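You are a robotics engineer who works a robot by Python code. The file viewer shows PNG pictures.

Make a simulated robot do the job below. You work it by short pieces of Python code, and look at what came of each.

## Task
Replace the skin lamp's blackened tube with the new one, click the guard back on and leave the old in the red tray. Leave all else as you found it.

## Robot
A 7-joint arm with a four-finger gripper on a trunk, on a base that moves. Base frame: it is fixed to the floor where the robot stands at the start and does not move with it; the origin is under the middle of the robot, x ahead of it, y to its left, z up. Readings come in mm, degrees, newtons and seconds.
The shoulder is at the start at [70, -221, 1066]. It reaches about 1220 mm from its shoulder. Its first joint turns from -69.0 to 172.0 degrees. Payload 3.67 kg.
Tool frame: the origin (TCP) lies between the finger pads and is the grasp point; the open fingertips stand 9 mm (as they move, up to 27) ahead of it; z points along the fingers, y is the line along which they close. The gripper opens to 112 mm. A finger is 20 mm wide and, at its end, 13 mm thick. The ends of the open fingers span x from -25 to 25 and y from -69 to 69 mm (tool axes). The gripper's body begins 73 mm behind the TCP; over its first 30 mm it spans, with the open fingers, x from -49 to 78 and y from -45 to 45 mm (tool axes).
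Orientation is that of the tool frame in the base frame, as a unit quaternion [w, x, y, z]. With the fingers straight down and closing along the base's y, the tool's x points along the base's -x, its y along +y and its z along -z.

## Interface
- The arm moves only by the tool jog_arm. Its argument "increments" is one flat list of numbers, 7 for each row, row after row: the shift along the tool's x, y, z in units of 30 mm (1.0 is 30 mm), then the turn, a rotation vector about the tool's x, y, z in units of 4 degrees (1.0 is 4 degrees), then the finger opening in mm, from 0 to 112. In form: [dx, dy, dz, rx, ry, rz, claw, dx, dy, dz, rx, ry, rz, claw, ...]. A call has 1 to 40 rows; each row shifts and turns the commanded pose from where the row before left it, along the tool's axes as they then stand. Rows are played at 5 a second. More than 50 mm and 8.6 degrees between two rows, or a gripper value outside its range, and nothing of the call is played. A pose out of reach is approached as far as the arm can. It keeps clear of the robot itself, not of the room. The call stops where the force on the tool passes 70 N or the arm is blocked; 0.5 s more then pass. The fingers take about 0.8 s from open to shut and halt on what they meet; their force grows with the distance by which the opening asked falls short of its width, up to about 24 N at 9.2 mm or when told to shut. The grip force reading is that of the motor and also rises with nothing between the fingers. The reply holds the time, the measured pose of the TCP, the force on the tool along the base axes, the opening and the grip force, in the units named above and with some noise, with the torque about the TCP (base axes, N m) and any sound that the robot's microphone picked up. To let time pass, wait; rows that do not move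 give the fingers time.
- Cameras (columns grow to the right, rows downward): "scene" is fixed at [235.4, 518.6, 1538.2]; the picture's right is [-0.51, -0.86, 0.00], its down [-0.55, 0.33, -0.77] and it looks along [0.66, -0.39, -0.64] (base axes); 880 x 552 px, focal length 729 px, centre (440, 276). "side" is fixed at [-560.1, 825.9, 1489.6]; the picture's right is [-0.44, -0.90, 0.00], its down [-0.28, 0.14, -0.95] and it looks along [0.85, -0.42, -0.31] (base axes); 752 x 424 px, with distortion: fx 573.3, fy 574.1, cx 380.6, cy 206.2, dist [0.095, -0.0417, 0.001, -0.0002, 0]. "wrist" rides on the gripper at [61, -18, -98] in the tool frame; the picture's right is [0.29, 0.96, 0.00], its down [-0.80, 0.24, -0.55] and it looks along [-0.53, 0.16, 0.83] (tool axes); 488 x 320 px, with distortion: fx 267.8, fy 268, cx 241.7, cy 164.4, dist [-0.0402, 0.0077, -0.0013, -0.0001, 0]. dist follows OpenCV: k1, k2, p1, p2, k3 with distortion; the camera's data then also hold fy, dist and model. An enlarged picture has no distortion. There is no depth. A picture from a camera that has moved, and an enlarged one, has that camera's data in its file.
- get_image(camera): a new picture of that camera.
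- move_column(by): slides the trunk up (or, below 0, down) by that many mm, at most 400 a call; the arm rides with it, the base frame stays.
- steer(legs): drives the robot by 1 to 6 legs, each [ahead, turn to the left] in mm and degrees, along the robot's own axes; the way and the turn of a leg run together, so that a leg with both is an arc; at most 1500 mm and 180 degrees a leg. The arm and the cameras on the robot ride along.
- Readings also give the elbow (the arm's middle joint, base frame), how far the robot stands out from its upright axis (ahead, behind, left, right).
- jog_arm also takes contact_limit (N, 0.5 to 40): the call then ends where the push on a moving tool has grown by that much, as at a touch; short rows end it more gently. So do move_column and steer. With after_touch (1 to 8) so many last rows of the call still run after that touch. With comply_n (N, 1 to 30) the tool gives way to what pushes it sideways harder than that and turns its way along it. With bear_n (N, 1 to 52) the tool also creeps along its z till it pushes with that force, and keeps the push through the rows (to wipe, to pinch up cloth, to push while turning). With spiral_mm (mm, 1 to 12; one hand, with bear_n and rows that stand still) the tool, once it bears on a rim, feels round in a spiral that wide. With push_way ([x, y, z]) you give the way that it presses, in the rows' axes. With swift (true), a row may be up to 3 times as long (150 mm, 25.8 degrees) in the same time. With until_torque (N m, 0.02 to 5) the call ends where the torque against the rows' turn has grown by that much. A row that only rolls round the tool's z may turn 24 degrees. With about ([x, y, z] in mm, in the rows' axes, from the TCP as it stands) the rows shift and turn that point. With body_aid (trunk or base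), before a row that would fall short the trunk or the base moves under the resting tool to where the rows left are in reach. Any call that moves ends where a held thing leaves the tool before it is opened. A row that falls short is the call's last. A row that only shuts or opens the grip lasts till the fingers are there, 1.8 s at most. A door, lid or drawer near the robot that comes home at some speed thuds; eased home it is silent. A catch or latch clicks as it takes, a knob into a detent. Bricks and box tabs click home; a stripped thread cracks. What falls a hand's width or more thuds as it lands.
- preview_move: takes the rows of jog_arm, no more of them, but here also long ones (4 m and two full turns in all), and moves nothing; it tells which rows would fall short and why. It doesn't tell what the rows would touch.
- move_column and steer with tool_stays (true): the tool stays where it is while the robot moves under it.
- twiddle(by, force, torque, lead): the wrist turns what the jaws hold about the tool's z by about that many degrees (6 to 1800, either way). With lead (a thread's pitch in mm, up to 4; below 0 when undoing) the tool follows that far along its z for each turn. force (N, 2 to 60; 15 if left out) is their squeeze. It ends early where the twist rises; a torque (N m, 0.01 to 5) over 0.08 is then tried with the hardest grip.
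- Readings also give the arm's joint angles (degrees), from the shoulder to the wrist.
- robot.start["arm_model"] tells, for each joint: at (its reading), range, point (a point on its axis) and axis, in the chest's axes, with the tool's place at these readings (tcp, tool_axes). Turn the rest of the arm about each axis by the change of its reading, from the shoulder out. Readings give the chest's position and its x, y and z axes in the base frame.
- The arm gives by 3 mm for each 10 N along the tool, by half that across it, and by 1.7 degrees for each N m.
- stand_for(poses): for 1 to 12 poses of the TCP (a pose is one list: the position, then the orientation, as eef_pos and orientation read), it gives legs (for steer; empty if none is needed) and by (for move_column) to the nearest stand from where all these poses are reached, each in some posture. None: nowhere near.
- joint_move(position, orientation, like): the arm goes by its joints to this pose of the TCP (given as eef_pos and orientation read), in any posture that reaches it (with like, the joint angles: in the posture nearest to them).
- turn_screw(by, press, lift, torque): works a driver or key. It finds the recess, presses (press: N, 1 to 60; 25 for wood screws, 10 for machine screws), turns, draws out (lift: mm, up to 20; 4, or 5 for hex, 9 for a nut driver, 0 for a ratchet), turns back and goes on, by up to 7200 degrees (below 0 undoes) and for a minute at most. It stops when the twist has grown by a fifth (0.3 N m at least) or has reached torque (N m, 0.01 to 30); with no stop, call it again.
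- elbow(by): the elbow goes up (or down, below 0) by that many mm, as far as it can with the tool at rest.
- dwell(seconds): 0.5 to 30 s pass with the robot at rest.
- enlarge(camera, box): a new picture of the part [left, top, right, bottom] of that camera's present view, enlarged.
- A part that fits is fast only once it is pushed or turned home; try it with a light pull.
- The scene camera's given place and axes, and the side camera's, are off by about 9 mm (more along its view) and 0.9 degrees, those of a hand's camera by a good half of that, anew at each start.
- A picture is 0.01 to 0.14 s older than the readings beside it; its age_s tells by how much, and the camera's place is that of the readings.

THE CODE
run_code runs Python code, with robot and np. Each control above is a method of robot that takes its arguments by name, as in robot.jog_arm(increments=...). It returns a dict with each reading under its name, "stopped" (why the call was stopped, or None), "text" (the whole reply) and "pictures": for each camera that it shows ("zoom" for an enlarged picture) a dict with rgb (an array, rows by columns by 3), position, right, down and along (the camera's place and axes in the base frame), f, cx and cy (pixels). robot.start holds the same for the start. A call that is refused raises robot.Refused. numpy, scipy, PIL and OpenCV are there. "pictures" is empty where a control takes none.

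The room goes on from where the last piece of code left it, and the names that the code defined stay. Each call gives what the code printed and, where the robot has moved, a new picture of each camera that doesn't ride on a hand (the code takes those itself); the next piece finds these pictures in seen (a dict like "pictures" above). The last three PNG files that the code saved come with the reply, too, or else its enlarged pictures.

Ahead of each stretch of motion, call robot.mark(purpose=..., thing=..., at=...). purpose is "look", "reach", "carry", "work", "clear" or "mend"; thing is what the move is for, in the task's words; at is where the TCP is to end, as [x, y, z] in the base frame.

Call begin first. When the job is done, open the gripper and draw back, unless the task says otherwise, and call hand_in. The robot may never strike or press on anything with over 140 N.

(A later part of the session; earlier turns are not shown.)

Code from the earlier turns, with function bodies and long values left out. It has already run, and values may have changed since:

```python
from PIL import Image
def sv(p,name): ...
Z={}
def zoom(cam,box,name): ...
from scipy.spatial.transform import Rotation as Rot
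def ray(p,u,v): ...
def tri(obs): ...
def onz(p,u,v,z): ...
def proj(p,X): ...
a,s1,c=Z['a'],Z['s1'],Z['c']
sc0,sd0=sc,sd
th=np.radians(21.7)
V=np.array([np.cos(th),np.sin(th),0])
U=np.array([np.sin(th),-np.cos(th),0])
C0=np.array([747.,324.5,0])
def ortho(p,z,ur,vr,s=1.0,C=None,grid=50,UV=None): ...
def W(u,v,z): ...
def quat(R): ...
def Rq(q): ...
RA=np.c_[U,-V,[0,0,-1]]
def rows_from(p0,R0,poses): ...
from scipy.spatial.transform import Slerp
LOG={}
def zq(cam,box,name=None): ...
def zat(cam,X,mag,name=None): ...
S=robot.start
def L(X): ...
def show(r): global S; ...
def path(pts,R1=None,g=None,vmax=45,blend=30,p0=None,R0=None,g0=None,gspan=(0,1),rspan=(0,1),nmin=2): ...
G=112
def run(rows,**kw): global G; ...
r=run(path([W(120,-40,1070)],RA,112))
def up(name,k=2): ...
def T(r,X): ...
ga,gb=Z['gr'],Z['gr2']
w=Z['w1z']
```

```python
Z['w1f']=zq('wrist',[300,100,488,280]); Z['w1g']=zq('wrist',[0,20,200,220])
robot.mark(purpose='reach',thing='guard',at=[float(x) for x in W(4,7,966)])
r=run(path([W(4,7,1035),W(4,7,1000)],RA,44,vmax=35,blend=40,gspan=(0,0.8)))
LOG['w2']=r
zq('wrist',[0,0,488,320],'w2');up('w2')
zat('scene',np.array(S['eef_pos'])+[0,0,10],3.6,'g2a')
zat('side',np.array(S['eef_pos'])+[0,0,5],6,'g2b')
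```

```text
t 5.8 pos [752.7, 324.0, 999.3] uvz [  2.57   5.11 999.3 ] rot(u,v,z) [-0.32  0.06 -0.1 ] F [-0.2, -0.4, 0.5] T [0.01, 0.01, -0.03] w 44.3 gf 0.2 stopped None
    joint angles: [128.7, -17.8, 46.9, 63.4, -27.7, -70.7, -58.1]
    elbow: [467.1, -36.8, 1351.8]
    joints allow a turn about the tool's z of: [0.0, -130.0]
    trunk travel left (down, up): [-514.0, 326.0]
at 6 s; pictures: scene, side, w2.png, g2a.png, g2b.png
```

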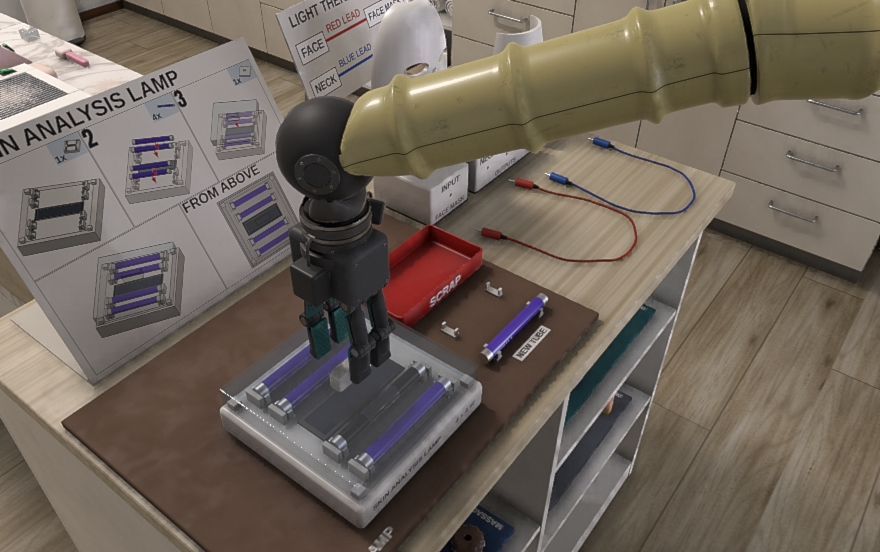

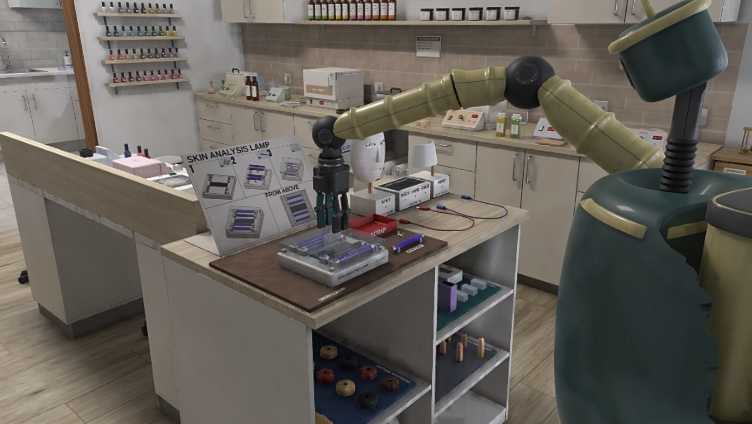

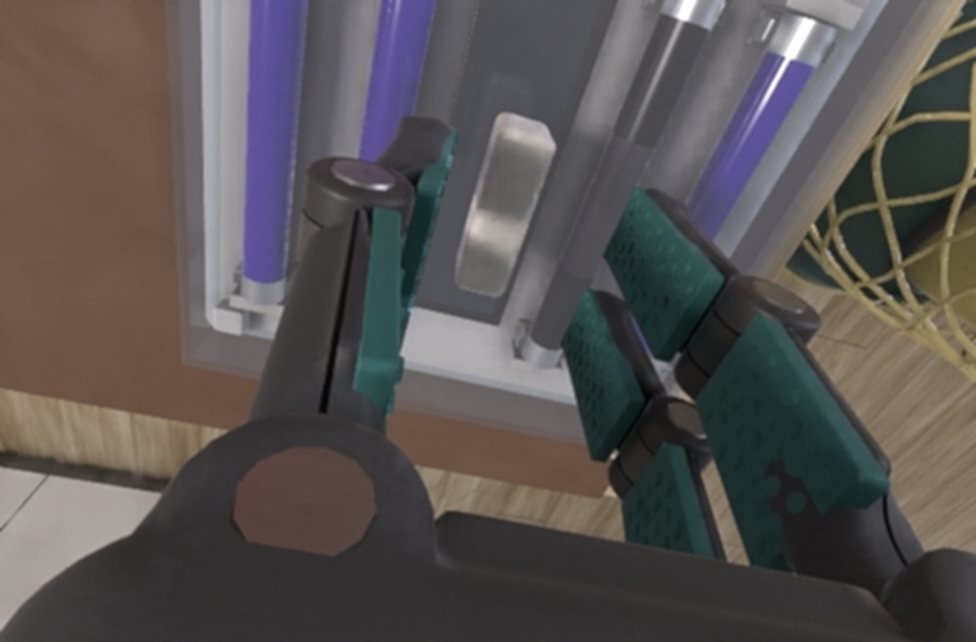

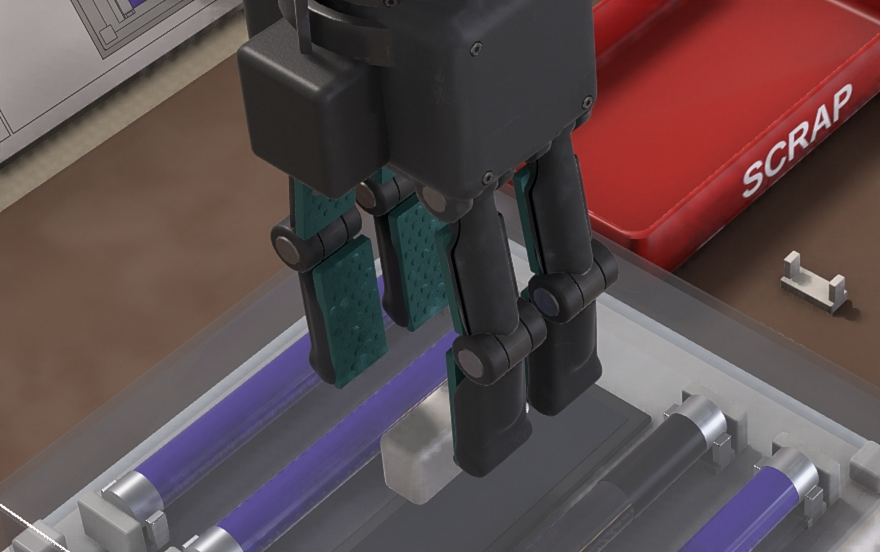

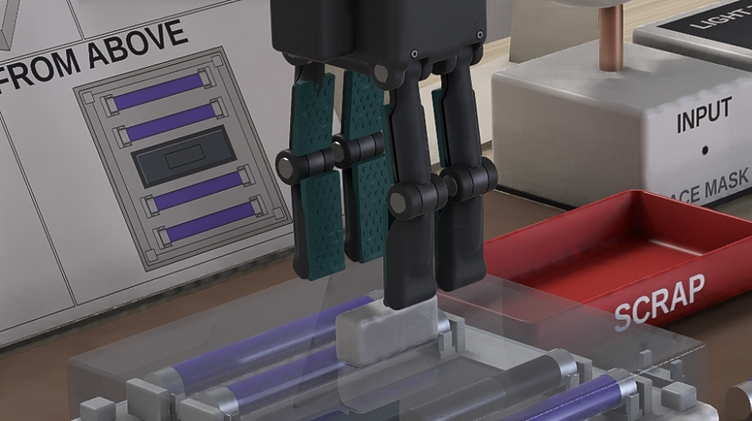

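```python
from scipy.optimize import least_squares
def camtype(p):
    return 'scene' if abs(p['position'][0]-235.4)<.1 else 'side' if abs(p['position'][0]+560.1)<.1 else 'wrist'
def corr(p,P):
    t=camtype(p); A=np.c_[p['right'],p['down'],p['along']]
    d=np.array([P[t+str(i)] for i in range(6)])
    A2=A@Rot.from_rotvec(np.radians(d[3:])).as_matrix()
    q=dict(p); q['position']=p['position']+A@d[:3]; q['right'],q['down'],q['along']=A2.T
    return q
def TW(k,x): r=LOG[k]; return np.array(r['eef_pos'])+Rq(r['orientation'])@np.array(x,float)
def zk(P,w): return P['zr']+np.sqrt(P['Lk']**2-(w/2+P['dy']-P['yr'])**2)
def KN(k,sx,sy,inner=False): return lambda P: TW(k,[sx*(P['xd']-(P['fp'] if inner else 0)),sy*(LOG[k]['gripper_width']/2+P['dy']),zk(P,LOG[k]['gripper_width'])])
def RT(k,sx,sy): return lambda P: TW(k,[sx*P['xr'],sy*P['yr'],P['zr']])
def TP(k,i,sy): return lambda P: TW(k,[[-P['xo'],P['xo']-P['fp'],P['fp']-P['xo'],P['xo']][i]*1.0 if False else [-P['xo'],-(P['fp']-P['xo']),(P['fp']-P['xo']),P['xo']][i],sy*(LOG[k]['gripper_width']/2+P['dt']),zk(P,LOG[k]['gripper_width'])+P['lt']])
def SC(k,sx,top): return lambda P: TW(k,[sx*P['xs'],P['ys'],P['zs2'] if top else P['zs']])
def LM(f):
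    def g(P):
        u,v,z=f(P); t=np.radians(P['lth']); return W(P['lu']+u*np.cos(t)-v*np.sin(t),P['lv']+u*np.sin(t)+v*np.cos(t),z)
    return g
PAR={}
for t,sp,sa in (('scene',6,.6),('side',6,.6),('wrist',3,.35)):
    for i in range(6): PAR[t+str(i)]=(0,(sp*(1.5 if i==2 else 1)) if i<3 else sa)
PAR.update(zr=(-77,10),Lk=(55,5),dy=(13,5),yr=(28,5),xd=(26,3),xr=(26,3),fp=(30,1),xo=(24.5,.5),dt=(0,.7),lt=(48,5),xs=(18,5),ys=(41,5),zs=(-86,10),zs2=(-128,10),
 lu=(4,20),lv=(7,20),lth=(0,3),bu=(90,10),bv=(92,10),bz=(913,20),gu=(96,10),gv=(98,10),gz=(935,20),wu=(67,10),wv=(21,10),wz=(905,20),kz=(955,20),matz=(872,20))
OBS=[]
def ob(f,*os,s=1.0):
    for (n,u,v) in os: OBS.append((f,n,u,v,s))
def FREE(name,*os,s=1.0,z=None):
    X=L(tri([(Z[n],u,v) for n,u,v in os])[0])
    for i in range(3): PAR[name+'_'+str(i)]=(X[i],100)
    ob(lambda P: W(P[name+'_0'],P[name+'_1'],P[name+'_2'] if z is None else P[z]),*os,s=s)
ob(KN('w1',-1,-1),('g1a',215,221),('g1b',236,181)); ob(KN('w1',-1,1),('g1a',615,409),('g1b',469,235)); ob(RT('w1',-1,1),('g1a',493,234),('g1b',397,132))
ob(TP('w1',0,-1),('g1a',256,372),('g1b',259,291),s=2);ob(TP('w1',1,-1),('g1a',299,343),('g1b',291,281),s=2);ob(TP('w1',2,-1),('g1a',323,326),('g1b',306,276),s=2)
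ob(SC('w1',-1,0),('g1a',551,207),('g1b',431,113));ob(SC('w1',1,0),('g1a',636,145),('g1b',489,98));ob(SC('w1',-1,1),('g1a',560,64),('g1b',430,15))
ob(KN('w0',1,1),('gr',659,401),('gr2',303,303));ob(RT('w0',1,1),('gr',759,294),('gr2',350,251));ob(RT('w0',1,-1),('gr',849,263),('gr2',406,244))
ob(SC('w0',1,0),('gr',731,270));ob(SC('w0',-1,0),('gr',651,234));ob(SC('w0',1,1),('gr',769,168));ob(SC('w0',-1,1),('gr',686,133))
ob(KN('w2',-1,-1),('g2a',287,250),('g2b',286,168)); ob(KN('w2',-1,1),('g2a',471,364),('g2b',398,203)); ob(RT('w2',-1,1),('g2a',433,199),('g2b',380,73)); ob(KN('w2',-1,1,True),('g2a',546,302),('g2b',448,186))
ob(TP('w2',0,-1),('g2a',339,389),('g2b',312,280),s=2);ob(TP('w2',1,-1),('g2a',387,353),('g2b',345,269),s=2);ob(TP('w2',2,-1),('g2a',414,331),('g2b',362,262),s=2)
ob(SC('w2',-1,0),('g2a',488,177),('g2b',415,53));ob(SC('w2',1,0),('g2a',587,103),('g2b',480,34));ob(SC('w2',-1,1),('g2a',476,49))
ob(KN('w2',1,-1),('w2',362/2,175/2));ob(KN('w2',1,1),('w2',780/2,296/2))
ob(TP('w2',3,1),('w2',638/2,187/2),s=2);ob(TP('w2',2,1),('w2',603/2,256/2),s=2);ob(TP('w2',1,1),('w2',586/2,291/2),s=2);ob(TP('w2',0,1),('w2',561/2,341/2),s=2);ob(TP('w2',3,-1),('w2',457/2,131/2),s=2)
ob(TP('w1',3,1),('w1',395,127),s=2);ob(TP('w1',2,1),('w1',371,161),s=2);ob(TP('w1',1,1),('w1',358,179),s=2);ob(TP('w1',0,1),('w1',341,204),s=2)
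ob(LM(lambda P:(0,0,P['kz'])),('a',440,162),('s1',297,122),('w1z',331/2,400/2),('w2',503/2,222/2),s=2)
ob(LM(lambda P:(P['bu'],-P['bv'],P['bz'])),('e',635,297),('s1',515,186),('w1z',749/2,124/2),s=1.5)
ob(LM(lambda P:(-P['bu'],-P['bv'],P['bz'])),('d',433,405),('s1',296,280),('w1z',572/2,585/2),s=1.5)
ob(LM(lambda P:(-P['bu'],P['bv'],P['bz'])),('a',184,245),('s1',82,197),('w2',228/2,323/2),s=1.5)
ob(LM(lambda P:(P['bu'],P['bv'],P['bz'])),('a',436,47),s=1.5)
ob(LM(lambda P:(P['wu'],P['wv'],P['wz'])),('e',91,135),('w1z',324/2,90/2))
ob(LM(lambda P:(P['wu'],-P['wv'],P['wz'])),('e',254,231),('w1z',474/2,129/2))
ob(LM(lambda P:(-P['wu'],-P['wv'],P['wz'])),('d',270,168),('w1z',399/2,480/2),('w2',499/2,324/2))
ob(LM(lambda P:(-P['wu'],P['wv'],P['wz'])),('d',138,80),('w1z',275/2,457/2))
ob(LM(lambda P:(-P['gu'],P['gv'],P['gz'])),('a',153,220),('s1',60,166),('w2',183/2,362/2),s=1.5)
ob(LM(lambda P:(P['gu'],-P['gv'],P['gz'])),('e',706,213),('s1',535,151),s=1.5)
ob(LM(lambda P:(P['gu'],P['gv'],P['gz'])),('a',434,10),('s1',292,78),s=2)
FREE('lab1',('c',536,449),('s1',620,206),z='matz');FREE('lab2',('c',575,471),('s1',640,212),z='matz');FREE('lab3',('c',697,340),('s1',702,181),z='matz');FREE('lab4',('c',660,321),('s1',683,175),z='matz')
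FREE('newnear',('c',413,457),('s1',559,195),s=1.5)
FREE('trayR',('b',739,335),('s1',583,66),s=3);FREE('trayF',('b',660,299),('s1',481,38),s=3);FREE('trayL',('b',531,397),('s1',303,103),s=3)
def solve(verbose=True):
    global P
    keys=list(PAR); x0=np.array([PAR[k][0] for k in keys],float); sg=np.array([PAR[k][1] for k in keys],float)
    def res(x,raw=False):
        P=dict(zip(keys,x)); cams={n:corr(Z[n],P) for n in {o[1] for o in OBS}}; out=[]
        for f,n,u,v,s in OBS:
            X=f(P); c=cams[n]; mm=np.linalg.norm(X-c['position'])/c['f']
            e=(proj(c,X)[0]-[u,v])*mm
            out+=list(e if raw else e/np.hypot(s*mm,0.25*s))
        return np.array(out) if raw else np.r_[out,(x-x0)/sg]
    r=least_squares(res,x0,x_scale=sg,loss='soft_l1',f_scale=2)
    sd_=np.sqrt(np.diag(np.linalg.inv(r.jac.T@r.jac))); P=dict(zip(keys,r.x))
    e=res(r.x,True).reshape(-1,2)
    if verbose:
        print('; '.join(f'{k}={v:.2f}({s:.1f})' for k,v,s in zip(keys,r.x,sd_)))
        print('rms mm',np.sqrt((e**2).mean()))
        for o,ee in zip(OBS,e):
            if np.linalg.norm(ee)>1.1: print(o[1:],ee)
solve()
```

```text
scene0=-2.83(1.6); scene1=0.05(2.4); scene2=15.89(2.0); scene3=0.38(0.1); scene4=-0.15(0.1); scene5=-0.87(0.0); side0=-8.18(4.0); side1=1.03(4.0); side2=9.84(2.0); side3=0.09(0.1); side4=0.10(0.2); side5=0.05(0.1); wrist0=-9.68(0.5); wrist1=5.33(1.7); wrist2=3.69(2.5); wrist3=-0.05(0.2); wrist4=0.27(0.1); wrist5=-0.16(0.2); zr=-79.22(2.9); Lk=55.34(0.2); dy=12.96(0.2); yr=27.95(0.2); xd=25.61(0.3); xr=26.02(0.4); fp=29.76(0.3); xo=24.37(0.3); dt=-0.20(0.3); lt=48.03(0.4); xs=18.92(0.2); ys=40.96(0.4); zs=-88.96(2.9); zs2=-130.65(2.9); lu=4.82(0.4); lv=8.81(0.5); lth=0.94(0.1); bu=90.20(0.3); bv=89.86(0.3); bz=918.52(3.0); gu=98.65(0.5); gv=98.21(0.5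); gz=939.07(3.1); wu=65.03(0.2); wv=20.17(0.2); wz=912.48(3.1); kz=960.71(3.1); matz=873.71(3.2); lab1_0=196.65(1.2); lab1_1=-78.07(0.9); lab1_2=877.91(100.0); lab2_0=196.61(1.2); lab2_1=-92.10(0.9); lab2_2=877.14(100.0); lab3_0=265.38(1.3); lab3_1=-90.59(0.9); lab3_2=878.60(100.0); lab4_0=265.35(1.3); lab4_1=-77.08(1.0); lab4_2=880.13(100.0); newnear_0=160.82(1.9); newnear_1=-58.61(1.4); newnear_2=886.72(3.6); trayR_0=319.81(8.0); trayR_1=58.02(6.4); trayR_2=902.61(6.1); trayF_0=316.19(8.7); trayF_1=149.67(7.7); trayF_2=903.43(6.6); trayL_0=134.89(6.0); trayL_1=143.76(6.5); trayL_2=904.93(5.8)
rms mm 0.6546892709522987
('g1b', 291, 281, 2) [-1.1  0. ]
('gr2', 303, 303, 1.0) [ 1.12 -0.01]
('w2', 319.0, 93.5, 2) [-1.28  0.3 ]
('w2', 280.5, 170.5, 2) [-0.64  1.03]
('w1', 358, 179, 2) [ 0.96 -1.08]
('w1z', 165.5, 200.0, 2) [-0.9   1.51]
('w2', 251.5, 111.0, 2) [-0.38 -1.07]
('w1z', 374.5, 62.0, 1.5) [ 1.43 -1.58]
('w1z', 286.0, 292.5, 1.5) [1.49 0.31]
('w1z', 199.5, 240.0, 1.0) [-0.8   0.83]
('a', 434, 10, 2) [-0.59 -1.64]
('s1', 292, 78, 2) [6.03 0.51]
('s1', 640, 212, 1.0) [-1.94 -0.11]
('s1', 683, 175, 1.0) [2.15 0.22]
at 6 s; pictures: none, as the robot has not moved
```

```python
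PAR['zr']=(-76.6,0.3)
for i in range(4):
    r=robot.get_image(camera='wrist'); print(r['text'][:200].replace('\n',' | ')); print(r['pictures']['wrist']['position'],r.get('eef_pos'))
print(S['text'])
for n in ('w1','w1z','w1t','w1f','w2'): print(n,Z[n]['position'],Z[n]['along']*100,T(LOG[n[:2]],Z[n]['position']),Z[n]['f'],Z[n]['cx'],Z[n]['cy'])
solve(False); print({k:round(P[k],1) for k in 'lu lv lth kz gz wz bz matz'.split()})
```

```text
taken
[ 792.6  273.4 1098.4] None
taken
[ 792.6  273.4 1098.4] None
taken
[ 792.6  273.4 1098.4] None
taken
[ 792.6  273.4 1098.4] None
time_s: 5.8
eef_pos: [752.7, 324.0, 999.3]
orientation: [0.002, 0.827, -0.562, -0.002]
wrist_force: [-0.2, -0.4, 0.5]
torque: [0.01, 0.01, -0.03]
gripper_width: 44.3
grasp_force: 0.2
joint angles: [128.7, -17.8, 46.9, 63.4, -27.7, -70.7, -58.1]
elbow: [467.1, -36.8, 1351.8]
joints allow a turn about the tool's z of: [0.0, -130.0]
trunk travel left (down, up): [-514.0, 326.0]
robot x, y, heading: [2.7, -2.7, -0.1]
stands out: [818.0, 280.0, 389.0, 306.0]
chest position: [-0.0, -0.2, 1066.5]
chest axes: [[1.0, 0.0001, -0.0004], [-0.0001, 1.0, 0.0], [0.0004, 0.0, 1.0]]
w1 [ 793.1  145.7 1169.8] [-34.3   43.51 -83.25] [ 61.06 -17.74 -99.44] 257.1 241.4 163.7
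w1z [ 793.1  145.7 1169.8] [-34.3   43.51 -83.25] [ 61.06 -17.74 -99.44] 498.8 304.3 177.9
w1t [ 793.1  145.7 1169.8] [-34.3   43.51 -83.25] [ 61.06 -17.74 -99.44] 556.9 301.2 354.8
w1f [ 793.1  145.7 1169.8] [-34.3   43.51 -83.25] [ 61.06 -17.74 -99.44] 461.4 41.0 113.7
w2 [ 792.6  273.4 1098.4] [-34.73  43.17 -83.25] [ 61.63 -17.92 -99.27] 257.1 241.4 163.7
{'lu': np.float64(4.8), 'lv': np.float64(8.8), 'lth': np.float64(0.9), 'kz': np.float64(958.1), 'gz': np.float64(936.4), 'wz': np.float64(909.8), 'bz': np.float64(915.9), 'matz': np.float64(871.0)}
at 6 s; pictures: none, as the robot has not moved
```

```python
C0=W(P['lu'],P['lv'],0); th+=np.radians(P['lth']); V=np.array([np.cos(th),np.sin(th),0]); U=np.array([np.sin(th),-np.cos(th),0]); RA=np.c_[U,-V,[0,0,-1]]
PAR['lu']=(0,20);PAR['lv']=(0,20); solve(False); print(C0,np.degrees(th),P['lu'],P['lv'],P['lth'])
# reference pictures of the seated guard
for n,(u,v) in dict(NL=(-98,-98),NR=(98,-98),FL=(-98,98)).items():
    Z['ref'+n]=zat('scene',W(u-5,v-9,925),6); Z['refs'+n]=zat('side',W(u-5,v-9,925),6)
def FL(r): return np.array([np.dot(r['wrist_force'],U),np.dot(r['wrist_force'],V),r['wrist_force'][2]])
def show(r):
    global S; S=r
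    R=Rq(r['orientation']);M=np.c_[U,V,[0,0,1]].T
    print('t',r['time_s'],'uvz',L(r['eef_pos']),'rot',M@np.degrees(Rot.from_matrix(R@RA.T).as_rotvec()),'Fuvz',FL(r),'Tuvz',M@r['torque'],'w',r['gripper_width'],'gf',r['grasp_force'],'stopped',r['stopped'])
    for l in r['text'].split('\n'):
        if not l.startswith(('time_s','eef_pos','orientation','wrist_force','torque','gripper_width','grasp_force','chest','stands out','robot x','elbow','joints allow','joint angles','trunk')): print('   ',l)
def mark(p,t,X): robot.mark(purpose=p,thing=t,at=[float(x) for x in X])
mark('reach','guard',W(0,0,967.5))
r=run(path([W(0,0,985),W(0,0,967.5)],RA,34,vmax=12,blend=8))
LOG['w3']=r
zq('wrist',[0,0,488,320],'w3');up('w3')
zat('scene',np.array(S['eef_pos'])+[-8,0,0],4,'g3a')
zat('side',np.array(S['eef_pos'])+[0,0,5],6,'g3b')
```

```text
[756.95 323.27   0.  ] 22.644950127378774 0.0021617114749093135 0.003388746913668295 0.0019438731307330928
t 7.0 uvz [ -0.16   3.58 969.4 ] rot [ 0.06 -0.1  -0.06] Fuvz [-0.19 -0.46  0.  ] Tuvz [-0.03  0.01  0.02] w 35.2 gf 0.1 stopped None
at 7 s; pictures: scene, side, w3.png, g3a.png, g3b.png
```

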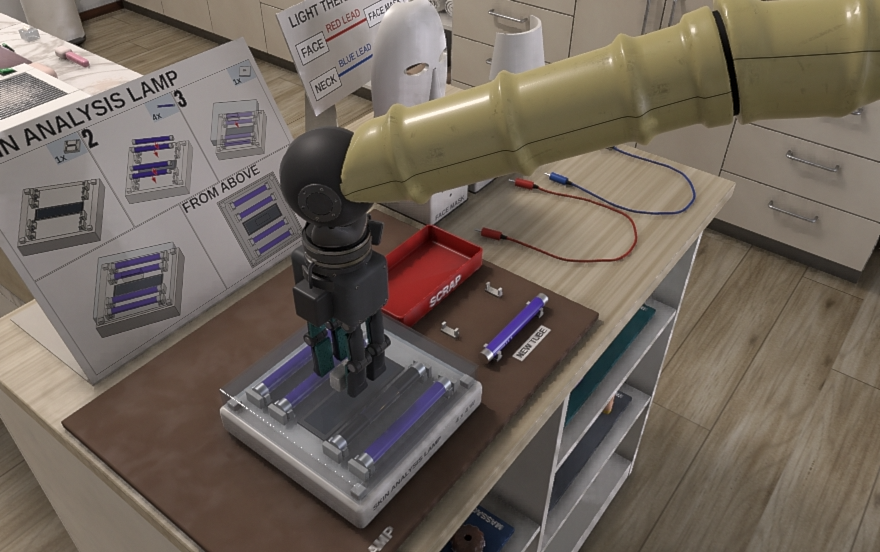

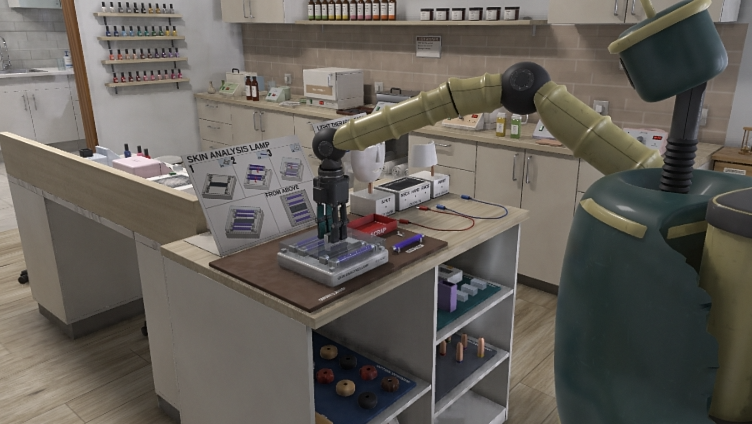

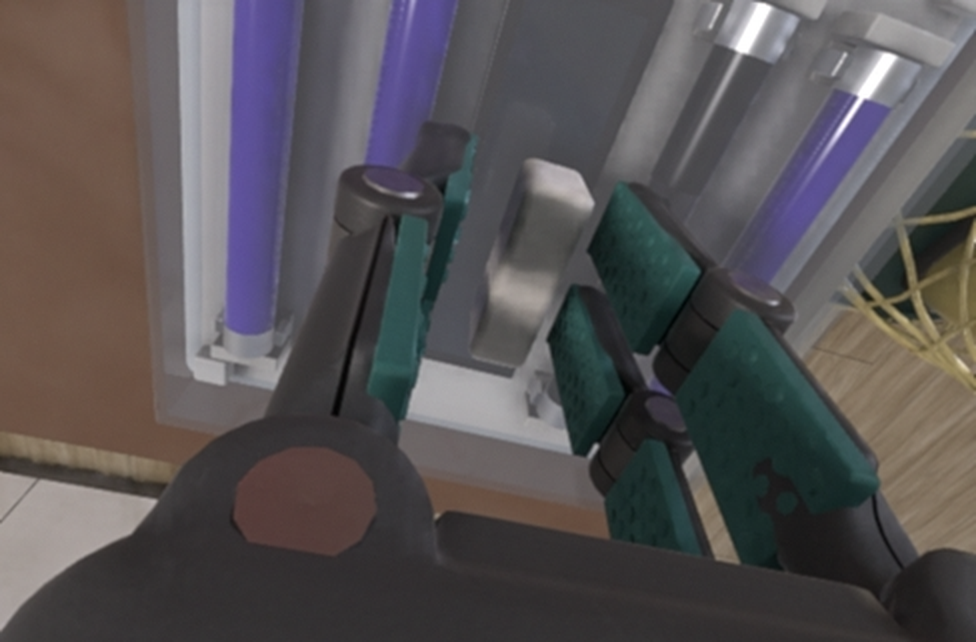

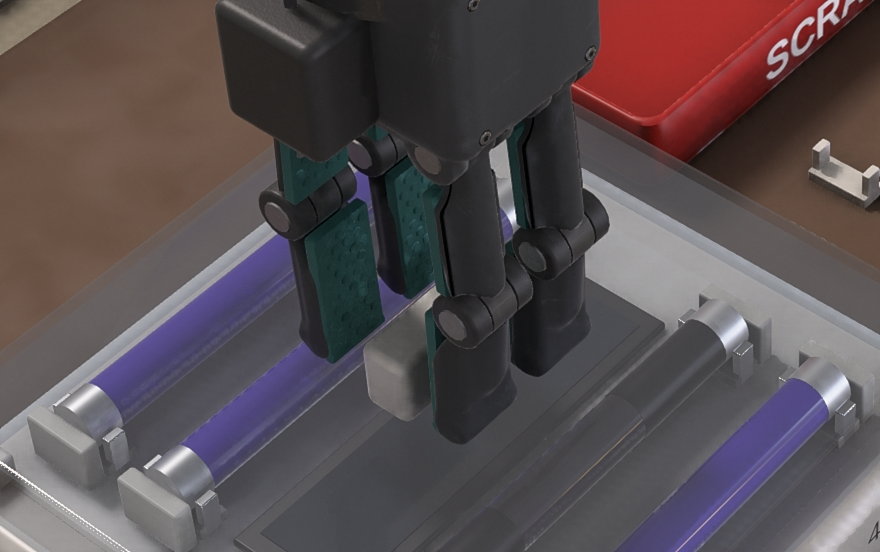

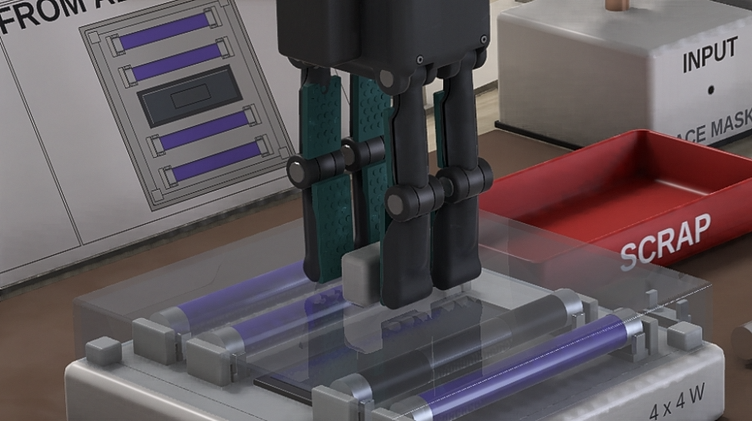

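```python
t0=np.radians(21.7);V0=np.array([np.cos(t0),np.sin(t0),0]);U0=np.array([np.sin(t0),-np.cos(t0),0]);RA0=np.c_[U0,-V0,[0,0,-1]]
W0=lambda u,v,z: np.array([747,324.5,z])+u*U0+v*V0
cp,cR=W0(120,-40,1070),RA0
for k,tp,tR in (('w1',W0(4,7,1000),RA0),('w2',W(0,0,967.5),RA)):
    Rm=Rq(LOG[k]['orientation']); cp=cp+cR@Rm.T@(tp-np.array(LOG[k]['eef_pos'])); cR=cR@Rm.T@tR
print('cmd',L(cp),np.degrees(Rot.from_matrix(cR@RA.T).as_rotvec()))
def run(rows,**kw):
    global G,cp,cR
    r=robot.jog_arm(increments=[float(x) for x in rows],**kw); G=rows[-1]
    if r['stopped'] or 'bear_n' in kw or 'comply_n' in kw:
        cp=np.array(r['eef_pos'],float)
    else:
        for q in np.reshape(rows,(-1,7)):
            cp=cp+cR@q[:3]*30; cR=cR@Rot.from_rotvec(np.radians(q[3:6]*4)).as_matrix()
    show(r); print('    cmd',L(cp)); return r
def pth(pts,g=None,R=None,**kw): return path(pts,RA if R is None else R,g,p0=cp,R0=cR,**kw)
def still(g,n=1): return [0,0,0,0,0,0,g]*n
def camTCP():
    p=robot.get_image(camera='wrist')['pictures']['wrist']; return L(p['position']-Rq(S['orientation'])@[61.2,-17.9,-99.2])
print(camTCP())
r=run(pth([cp-3.6*V+[0,0,-1.0]],24,nmin=1)+still(0,3))
LOG['w4']=r
zq('wrist',[120,40,400,230],'w4');up('w4')
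zat('side',np.array(S['eef_pos'])+[0,0,-15],6,'g4b')
```

```text
cmd [ -0.34   2.95 967.61] [-0.03 -0.25  0.04]
[ -0.26   3.66 967.88]
t 8.4 uvz [ -0.19   0.13 967.2 ] rot [ 0.25  0.03 -0.06] Fuvz [-0.64  3.41 -0.5 ] Tuvz [ 0.   -0.2  -0.19] w 16.0 gf 24.0 stopped None
    mean force: [1.74, 2.61, 0.53]
    cmd [ -0.34  -0.65 966.61]
at 8 s; pictures: scene, side, w4.png, g4b.png
```

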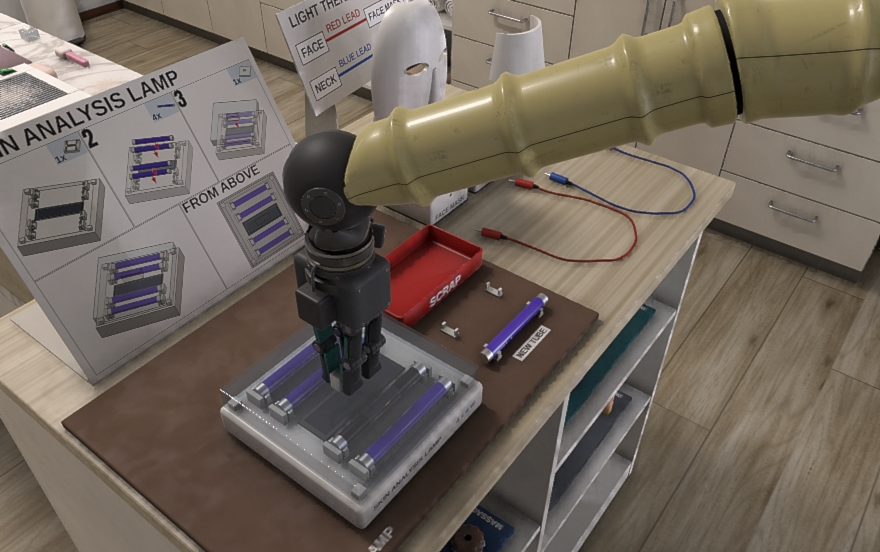

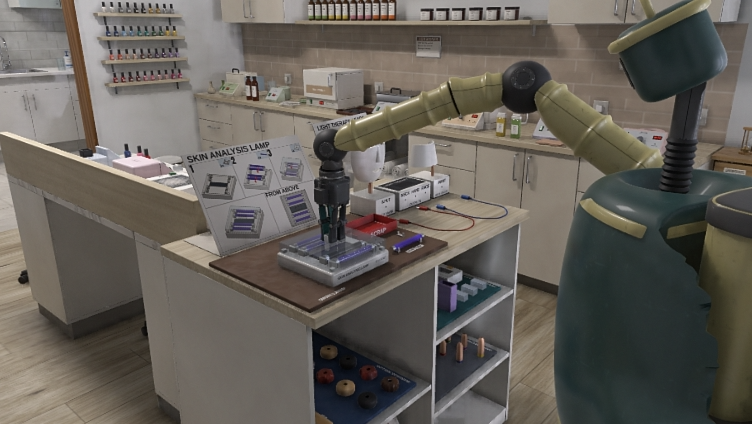

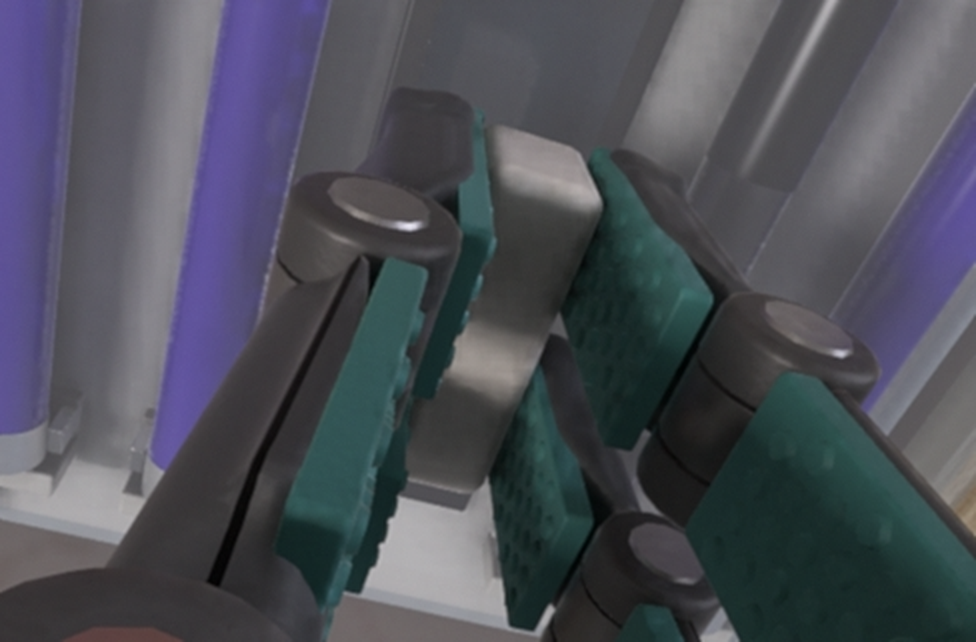

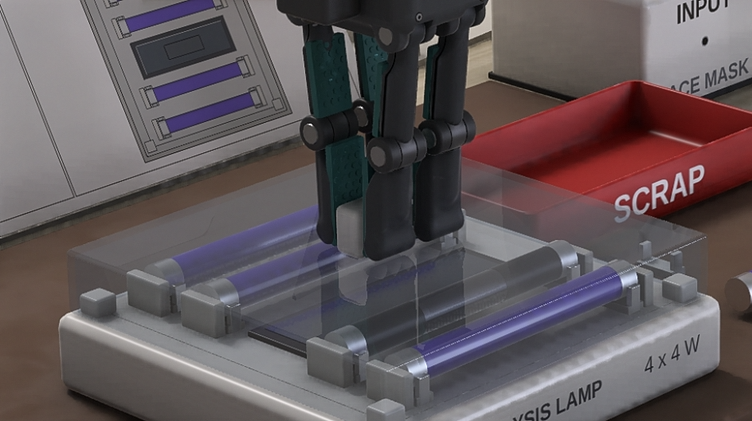

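```python
mark('work','guard',W(0,0,984))
r=run(pth([W(-0.3,0.2,984)],0,vmax=4),contact_limit=35)
LOG['w5']=r
zat('scene',W(-5,-9,925),2.3,'a5')
zat('side',W(-5,-9,925),6,'b5')
```

```text
t 9.9 uvz [ -0.21   0.35 984.3 ] rot [ 0.1   0.06 -0.06] Fuvz [ 0.27  0.65 -2.1 ] Tuvz [ 0.01 -0.    0.  ] w 16.0 gf 23.8 stopped None
    heard: pop
    cmd [ -0.3   0.2 984. ]
at 10 s; pictures: scene, side, a5.png, b5.png
```

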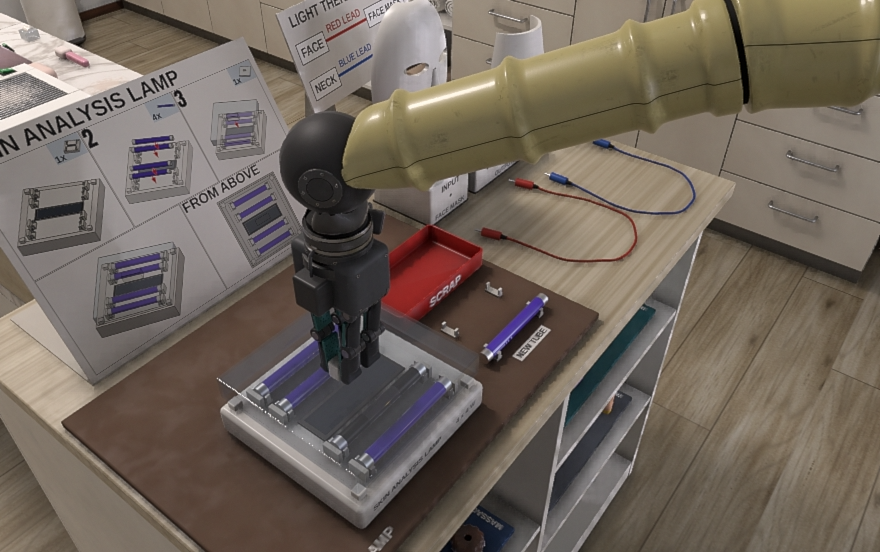

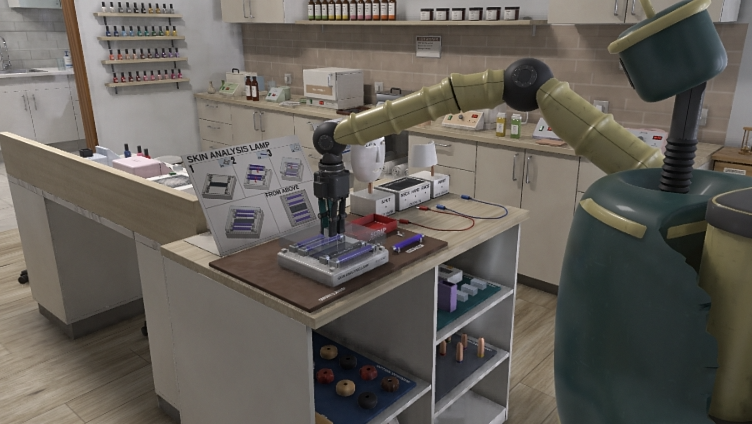

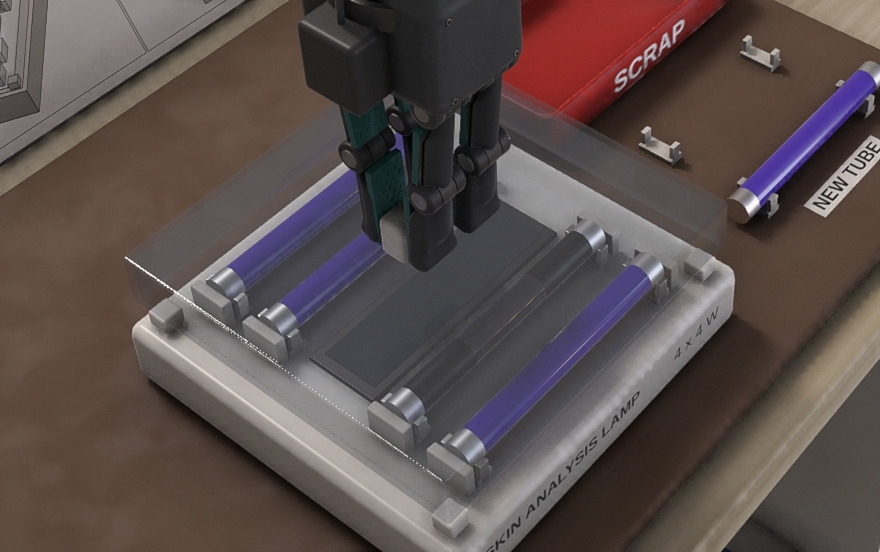

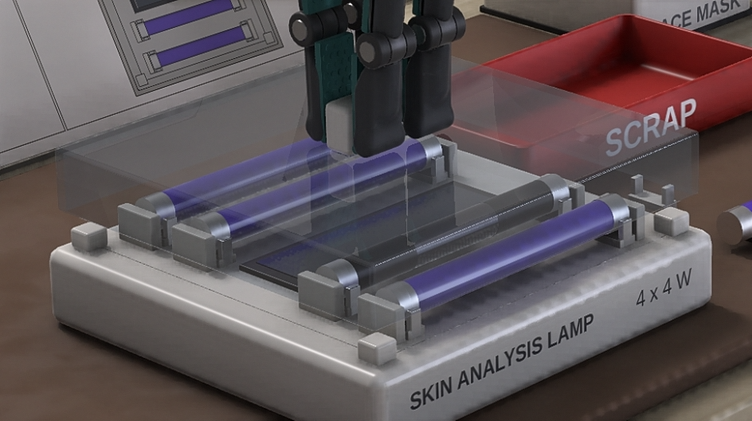

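```python
K=lambda n: corr(Z[n],P)
def t3(*os): X,e=tri([(K(n),u,v) for n,u,v in os]); return L(X),e
def oz(n,u,v,z): return L(onz(K(n),u,v,z))
print('guard top L',t3(('a5',125,257),('b5',56,150)),'R',t3(('a5',727,199),('b5',699,132)),'bottom L',t3(('a5',131,298),('b5',60,206)))
zq('scene',[440,190,680,400],'pk'); zq('side',[380,190,540,280],'pks')
Z['sc']=robot.get_image(camera='scene')['pictures']['scene']
Image.fromarray(ortho(corr(sc0,P),871,(-260,760),(-220,300),1.1)).save('o1.png')
```

```text
guard top L (array([-97.16,  99.3 , 952.01]), [0.1, 0.1]) R (array([101.11, -97.07, 952.52]), [0.0, 0.0]) bottom L (array([-99.63,  97.32, 927.44]), [1.0, 1.0])
at 10 s; pictures: pk.png, pks.png, o1.png
```

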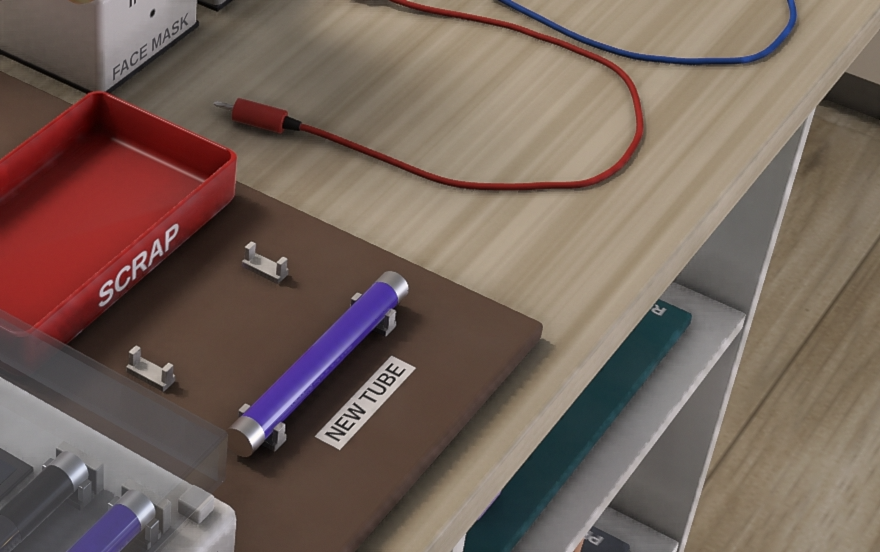

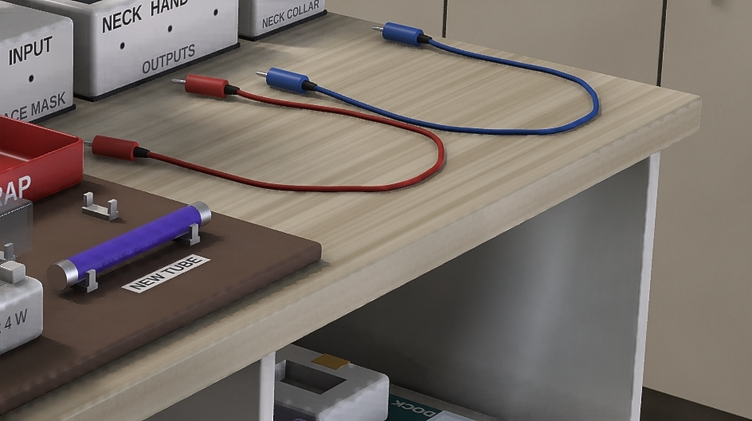

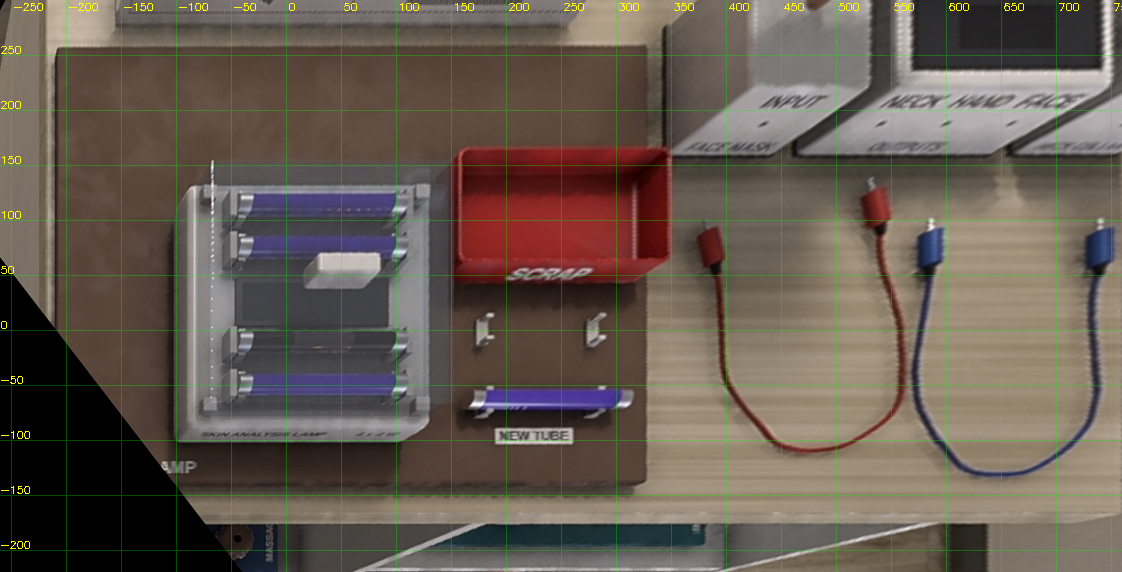

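```python
print('mat corner top',t3(('pk',542,324),('pks',321,244)),'bot',t3(('pk',541,339),('pks',321,260)))
print('plug rear',t3(('pk',301,127),('pks',149,154)))
print('table corner',t3(('sc',735.5,183),('pks',701,97)))
for z in (863,865):
    print(z,'edge',oz('pk',860,38,z),oz('pk',430,535,z),oz('pks',500,202,z),oz('pks',200,358,z))
    print(' cord',[oz('pk',u,v,z+1.7)[:2] for u,v in ((301,127),(350,146),(450,183),(520,187),(590,182),(630,155),(639,120),(620,72),(560,42),(480,20),(400,3))])
print('new tube end',oz('c',663,207,884),'tray corner',t3(('pk',236,155),('pks',83,139)))
print('mat left',oz('h',93,268,871),oz('h',400,548,871),'table left edge',oz('h',0,215,863),'sign corner',oz('h',162,186,863),'lamp back',oz('h',455,290,871))
```

```text
mat corner top (array([ 328.18, -137.64,  869.72]), [0.3, 0.3]) bot (array([ 328.5 , -138.27,  859.28]), [0.0, 0.0])
plug rear (array([398.1 ,  52.97, 865.28]), [0.6, 0.6])
table corner (array([ 781.72, -162.39,  856.71]), [0.5, 0.5])
863 edge [ 690.36 -167.29  863.  ] [ 176.65 -161.33  863.  ] [ 481.11 -173.7   863.  ] [ 153.53 -176.59  863.  ]
 cord [array([398.2 ,  53.63]), array([400.25,  21.69]), array([405.68, -40.33]), array([426.53, -72.84]), array([ 454.61, -101.55]), array([ 491.11, -108.23]), array([525.04, -97.55]), array([562.62, -67.18]), array([569.13, -23.83]), array([560.19,  26.81]), array([546.02,  76.03])]
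865 edge [ 687.15 -167.98  865.  ] [ 174.99 -162.04  865.  ] [ 476.44 -176.4   865.  ] [ 149.91 -179.28  865.  ]
 cord [array([395.86,  52.26]), array([397.91,  20.43]), array([403.32, -41.41]), array([424.11, -73.82]), array([ 452.1 , -102.44]), array([ 488.5, -109.1]), array([522.32, -98.46]), array([559.79, -68.17]), array([566.28, -24.96]), array([557.37,  25.53]), array([543.24,  74.6 ])]
new tube end [292.03 -70.42 884.  ] tray corner (array([313.97,  42.38, 900.94]), [0.5, 0.5])
mat left [-208.18  254.73  871.  ] [-212.02    5.89  871.  ] table left edge [-216.65  334.8   863.  ] sign corner [-151.96  284.99  863.  ] lamp back [-104.23   97.31  871.  ]
at 10 s; pictures: none, as the robot has not moved
```

```python
PK=(440,-60)
mark('carry','guard',W(*PK,922))
r=run(pth([W(-0.3,0.2,1030),W(*PK,1010),W(*PK,934)],0,vmax=38,blend=[32,60]))
zat('scene',W(430,-70,880),2.6,'a6')
zat('side',W(430,-70,880),6,'b6')
zq('wrist',[0,0,488,320],'w6');up('w6');LOG['w6']=r
```

```text
t 14.7 uvz [438.82 -61.77 935.4 ] rot [ 0.1   0.06 -0.06] Fuvz [-0.25 -0.33 -1.1 ] Tuvz [0.01 0.02 0.02] w 16.0 gf 23.9 stopped None
    cmd [440. -60. 934.]
at 15 s; pictures: scene, side, a6.png, b6.png, w6.png
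```

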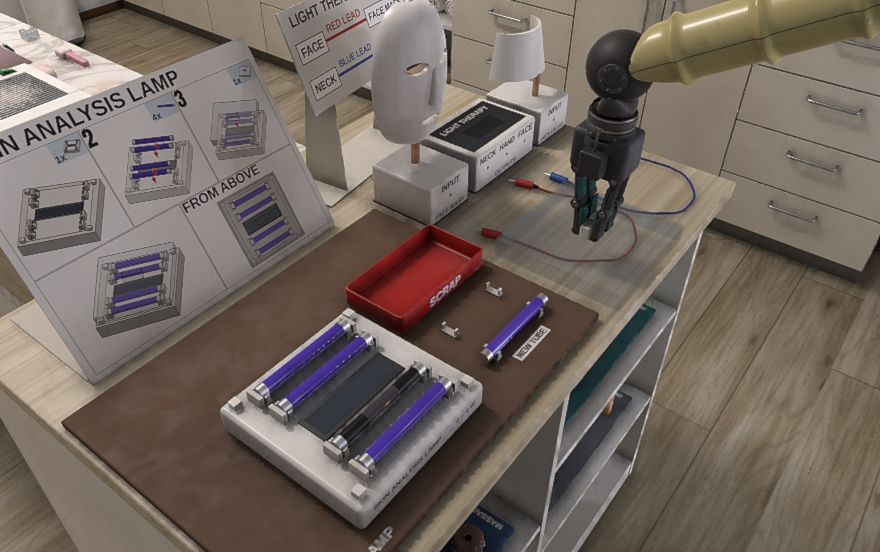

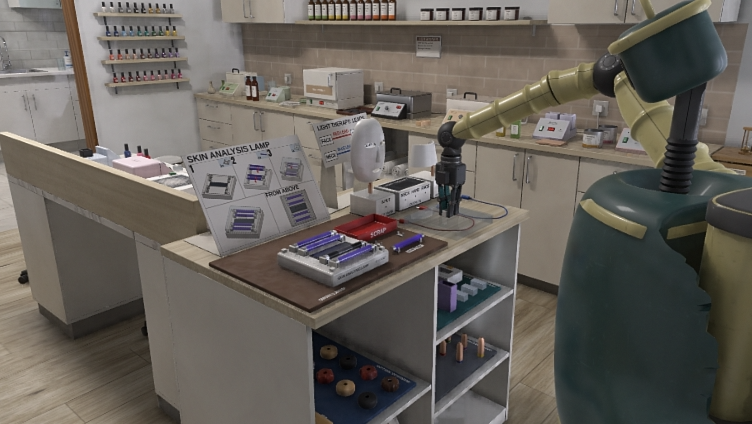

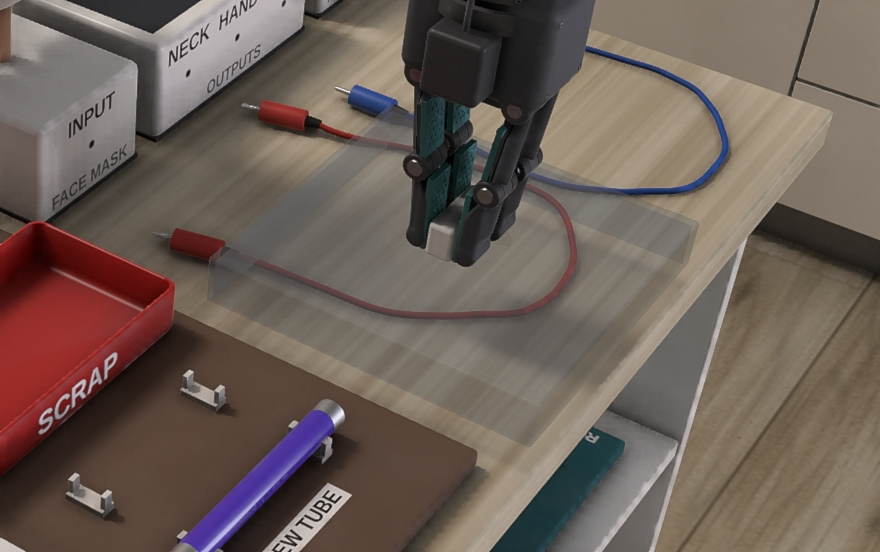

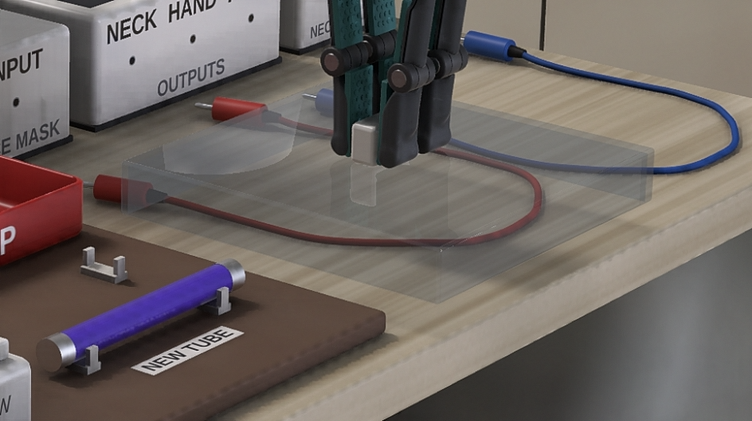

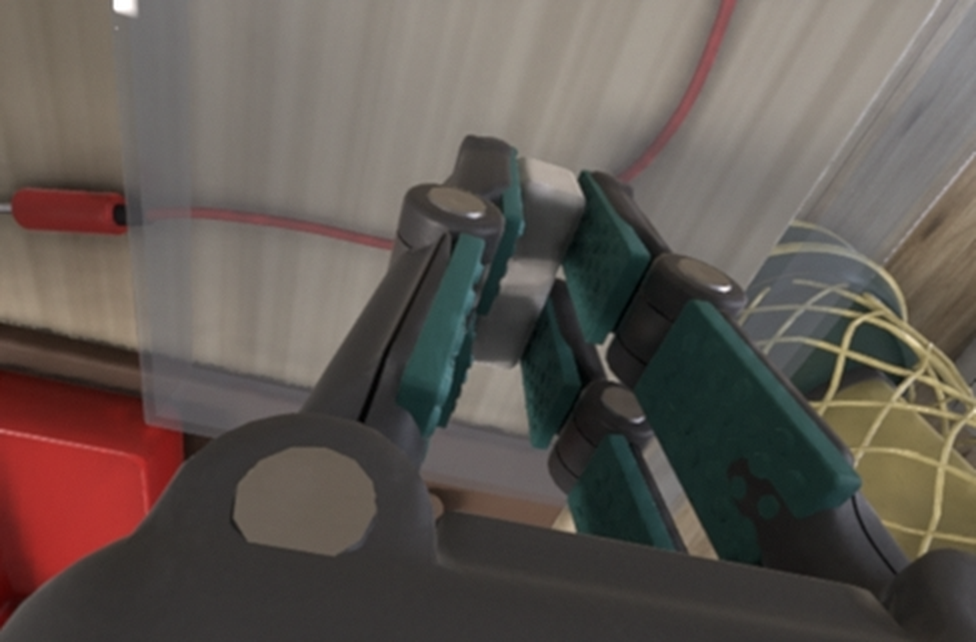

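```python
ob(KN('w6',-1,-1),('a6',414,167),('b6',331,62)); ob(KN('w6',-1,1),('a6',485,196),('b6',398,78)); ob(RT('w6',-1,1),('a6',514,112))
ob(KN('w3',-1,-1),('g3a',277,217),('g3b',295,172)); ob(KN('w3',-1,1),('g3a',453,324),('g3b',394,204)); ob(RT('w3',-1,1),('g3a',427,160),('g3b',386,79)); ob(KN('w3',-1,1,True),('g3a',533,257))
ob(SC('w3',-1,0),('g3a',486,138),('g3b',420,60));ob(SC('w3',1,0),('g3a',591,54),('g3b',484,41))
solve(False)
print('guard bottom corners',t3(('a6',208,297),('b6',122,209)),t3(('a6',531,446),('b6',440,304)),t3(('a6',689,263),('b6',652,199)))
print('mat corner',t3(('a6',476,453),('b6',385,313)),t3(('a6',475,467),('b6',385,333)))
r=run(pth([W(*PK,921)],0,vmax=2),contact_limit=2)
zat('scene',W(-75,-60,918),6,'L7'); zat('scene',W(65,-60,918),6,'R7'); zat('side',W(-5,-30,918),6,'S7')
```

```text
guard bottom corners (array([339.43,  36.96, 878.56]), [0.2, 0.2]) (array([ 341.69, -159.86,  875.5 ]), [0.3, 0.3]) (array([ 537.1 , -161.58,  876.89]), [0.4, 0.4])
mat corner (array([ 326.45, -137.96,  869.54]), [0.6, 0.6]) (array([ 327.31, -138.25,  859.04]), [0.2, 0.2])
t 17.3 uvz [439.93 -60.93 922.  ] rot [ 0.25  0.03 -0.06] Fuvz [ 0.62 -0.58 -0.6 ] Tuvz [ 0.03 -0.    0.04] w 16.0 gf 23.9 stopped stopped in row 9: the force on the tool changed by as much as was asked; the commanded pose now lies on the row's line, as far along as the tool got
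    stopped in row 9: the force on the tool changed by as much as was asked; the commanded pose now lies on the row's line, as far along as the tool got
    cmd [439.93 -60.93 922.  ]
at 17 s; pictures: scene, side, L7.png, R7.png, S7.png
```

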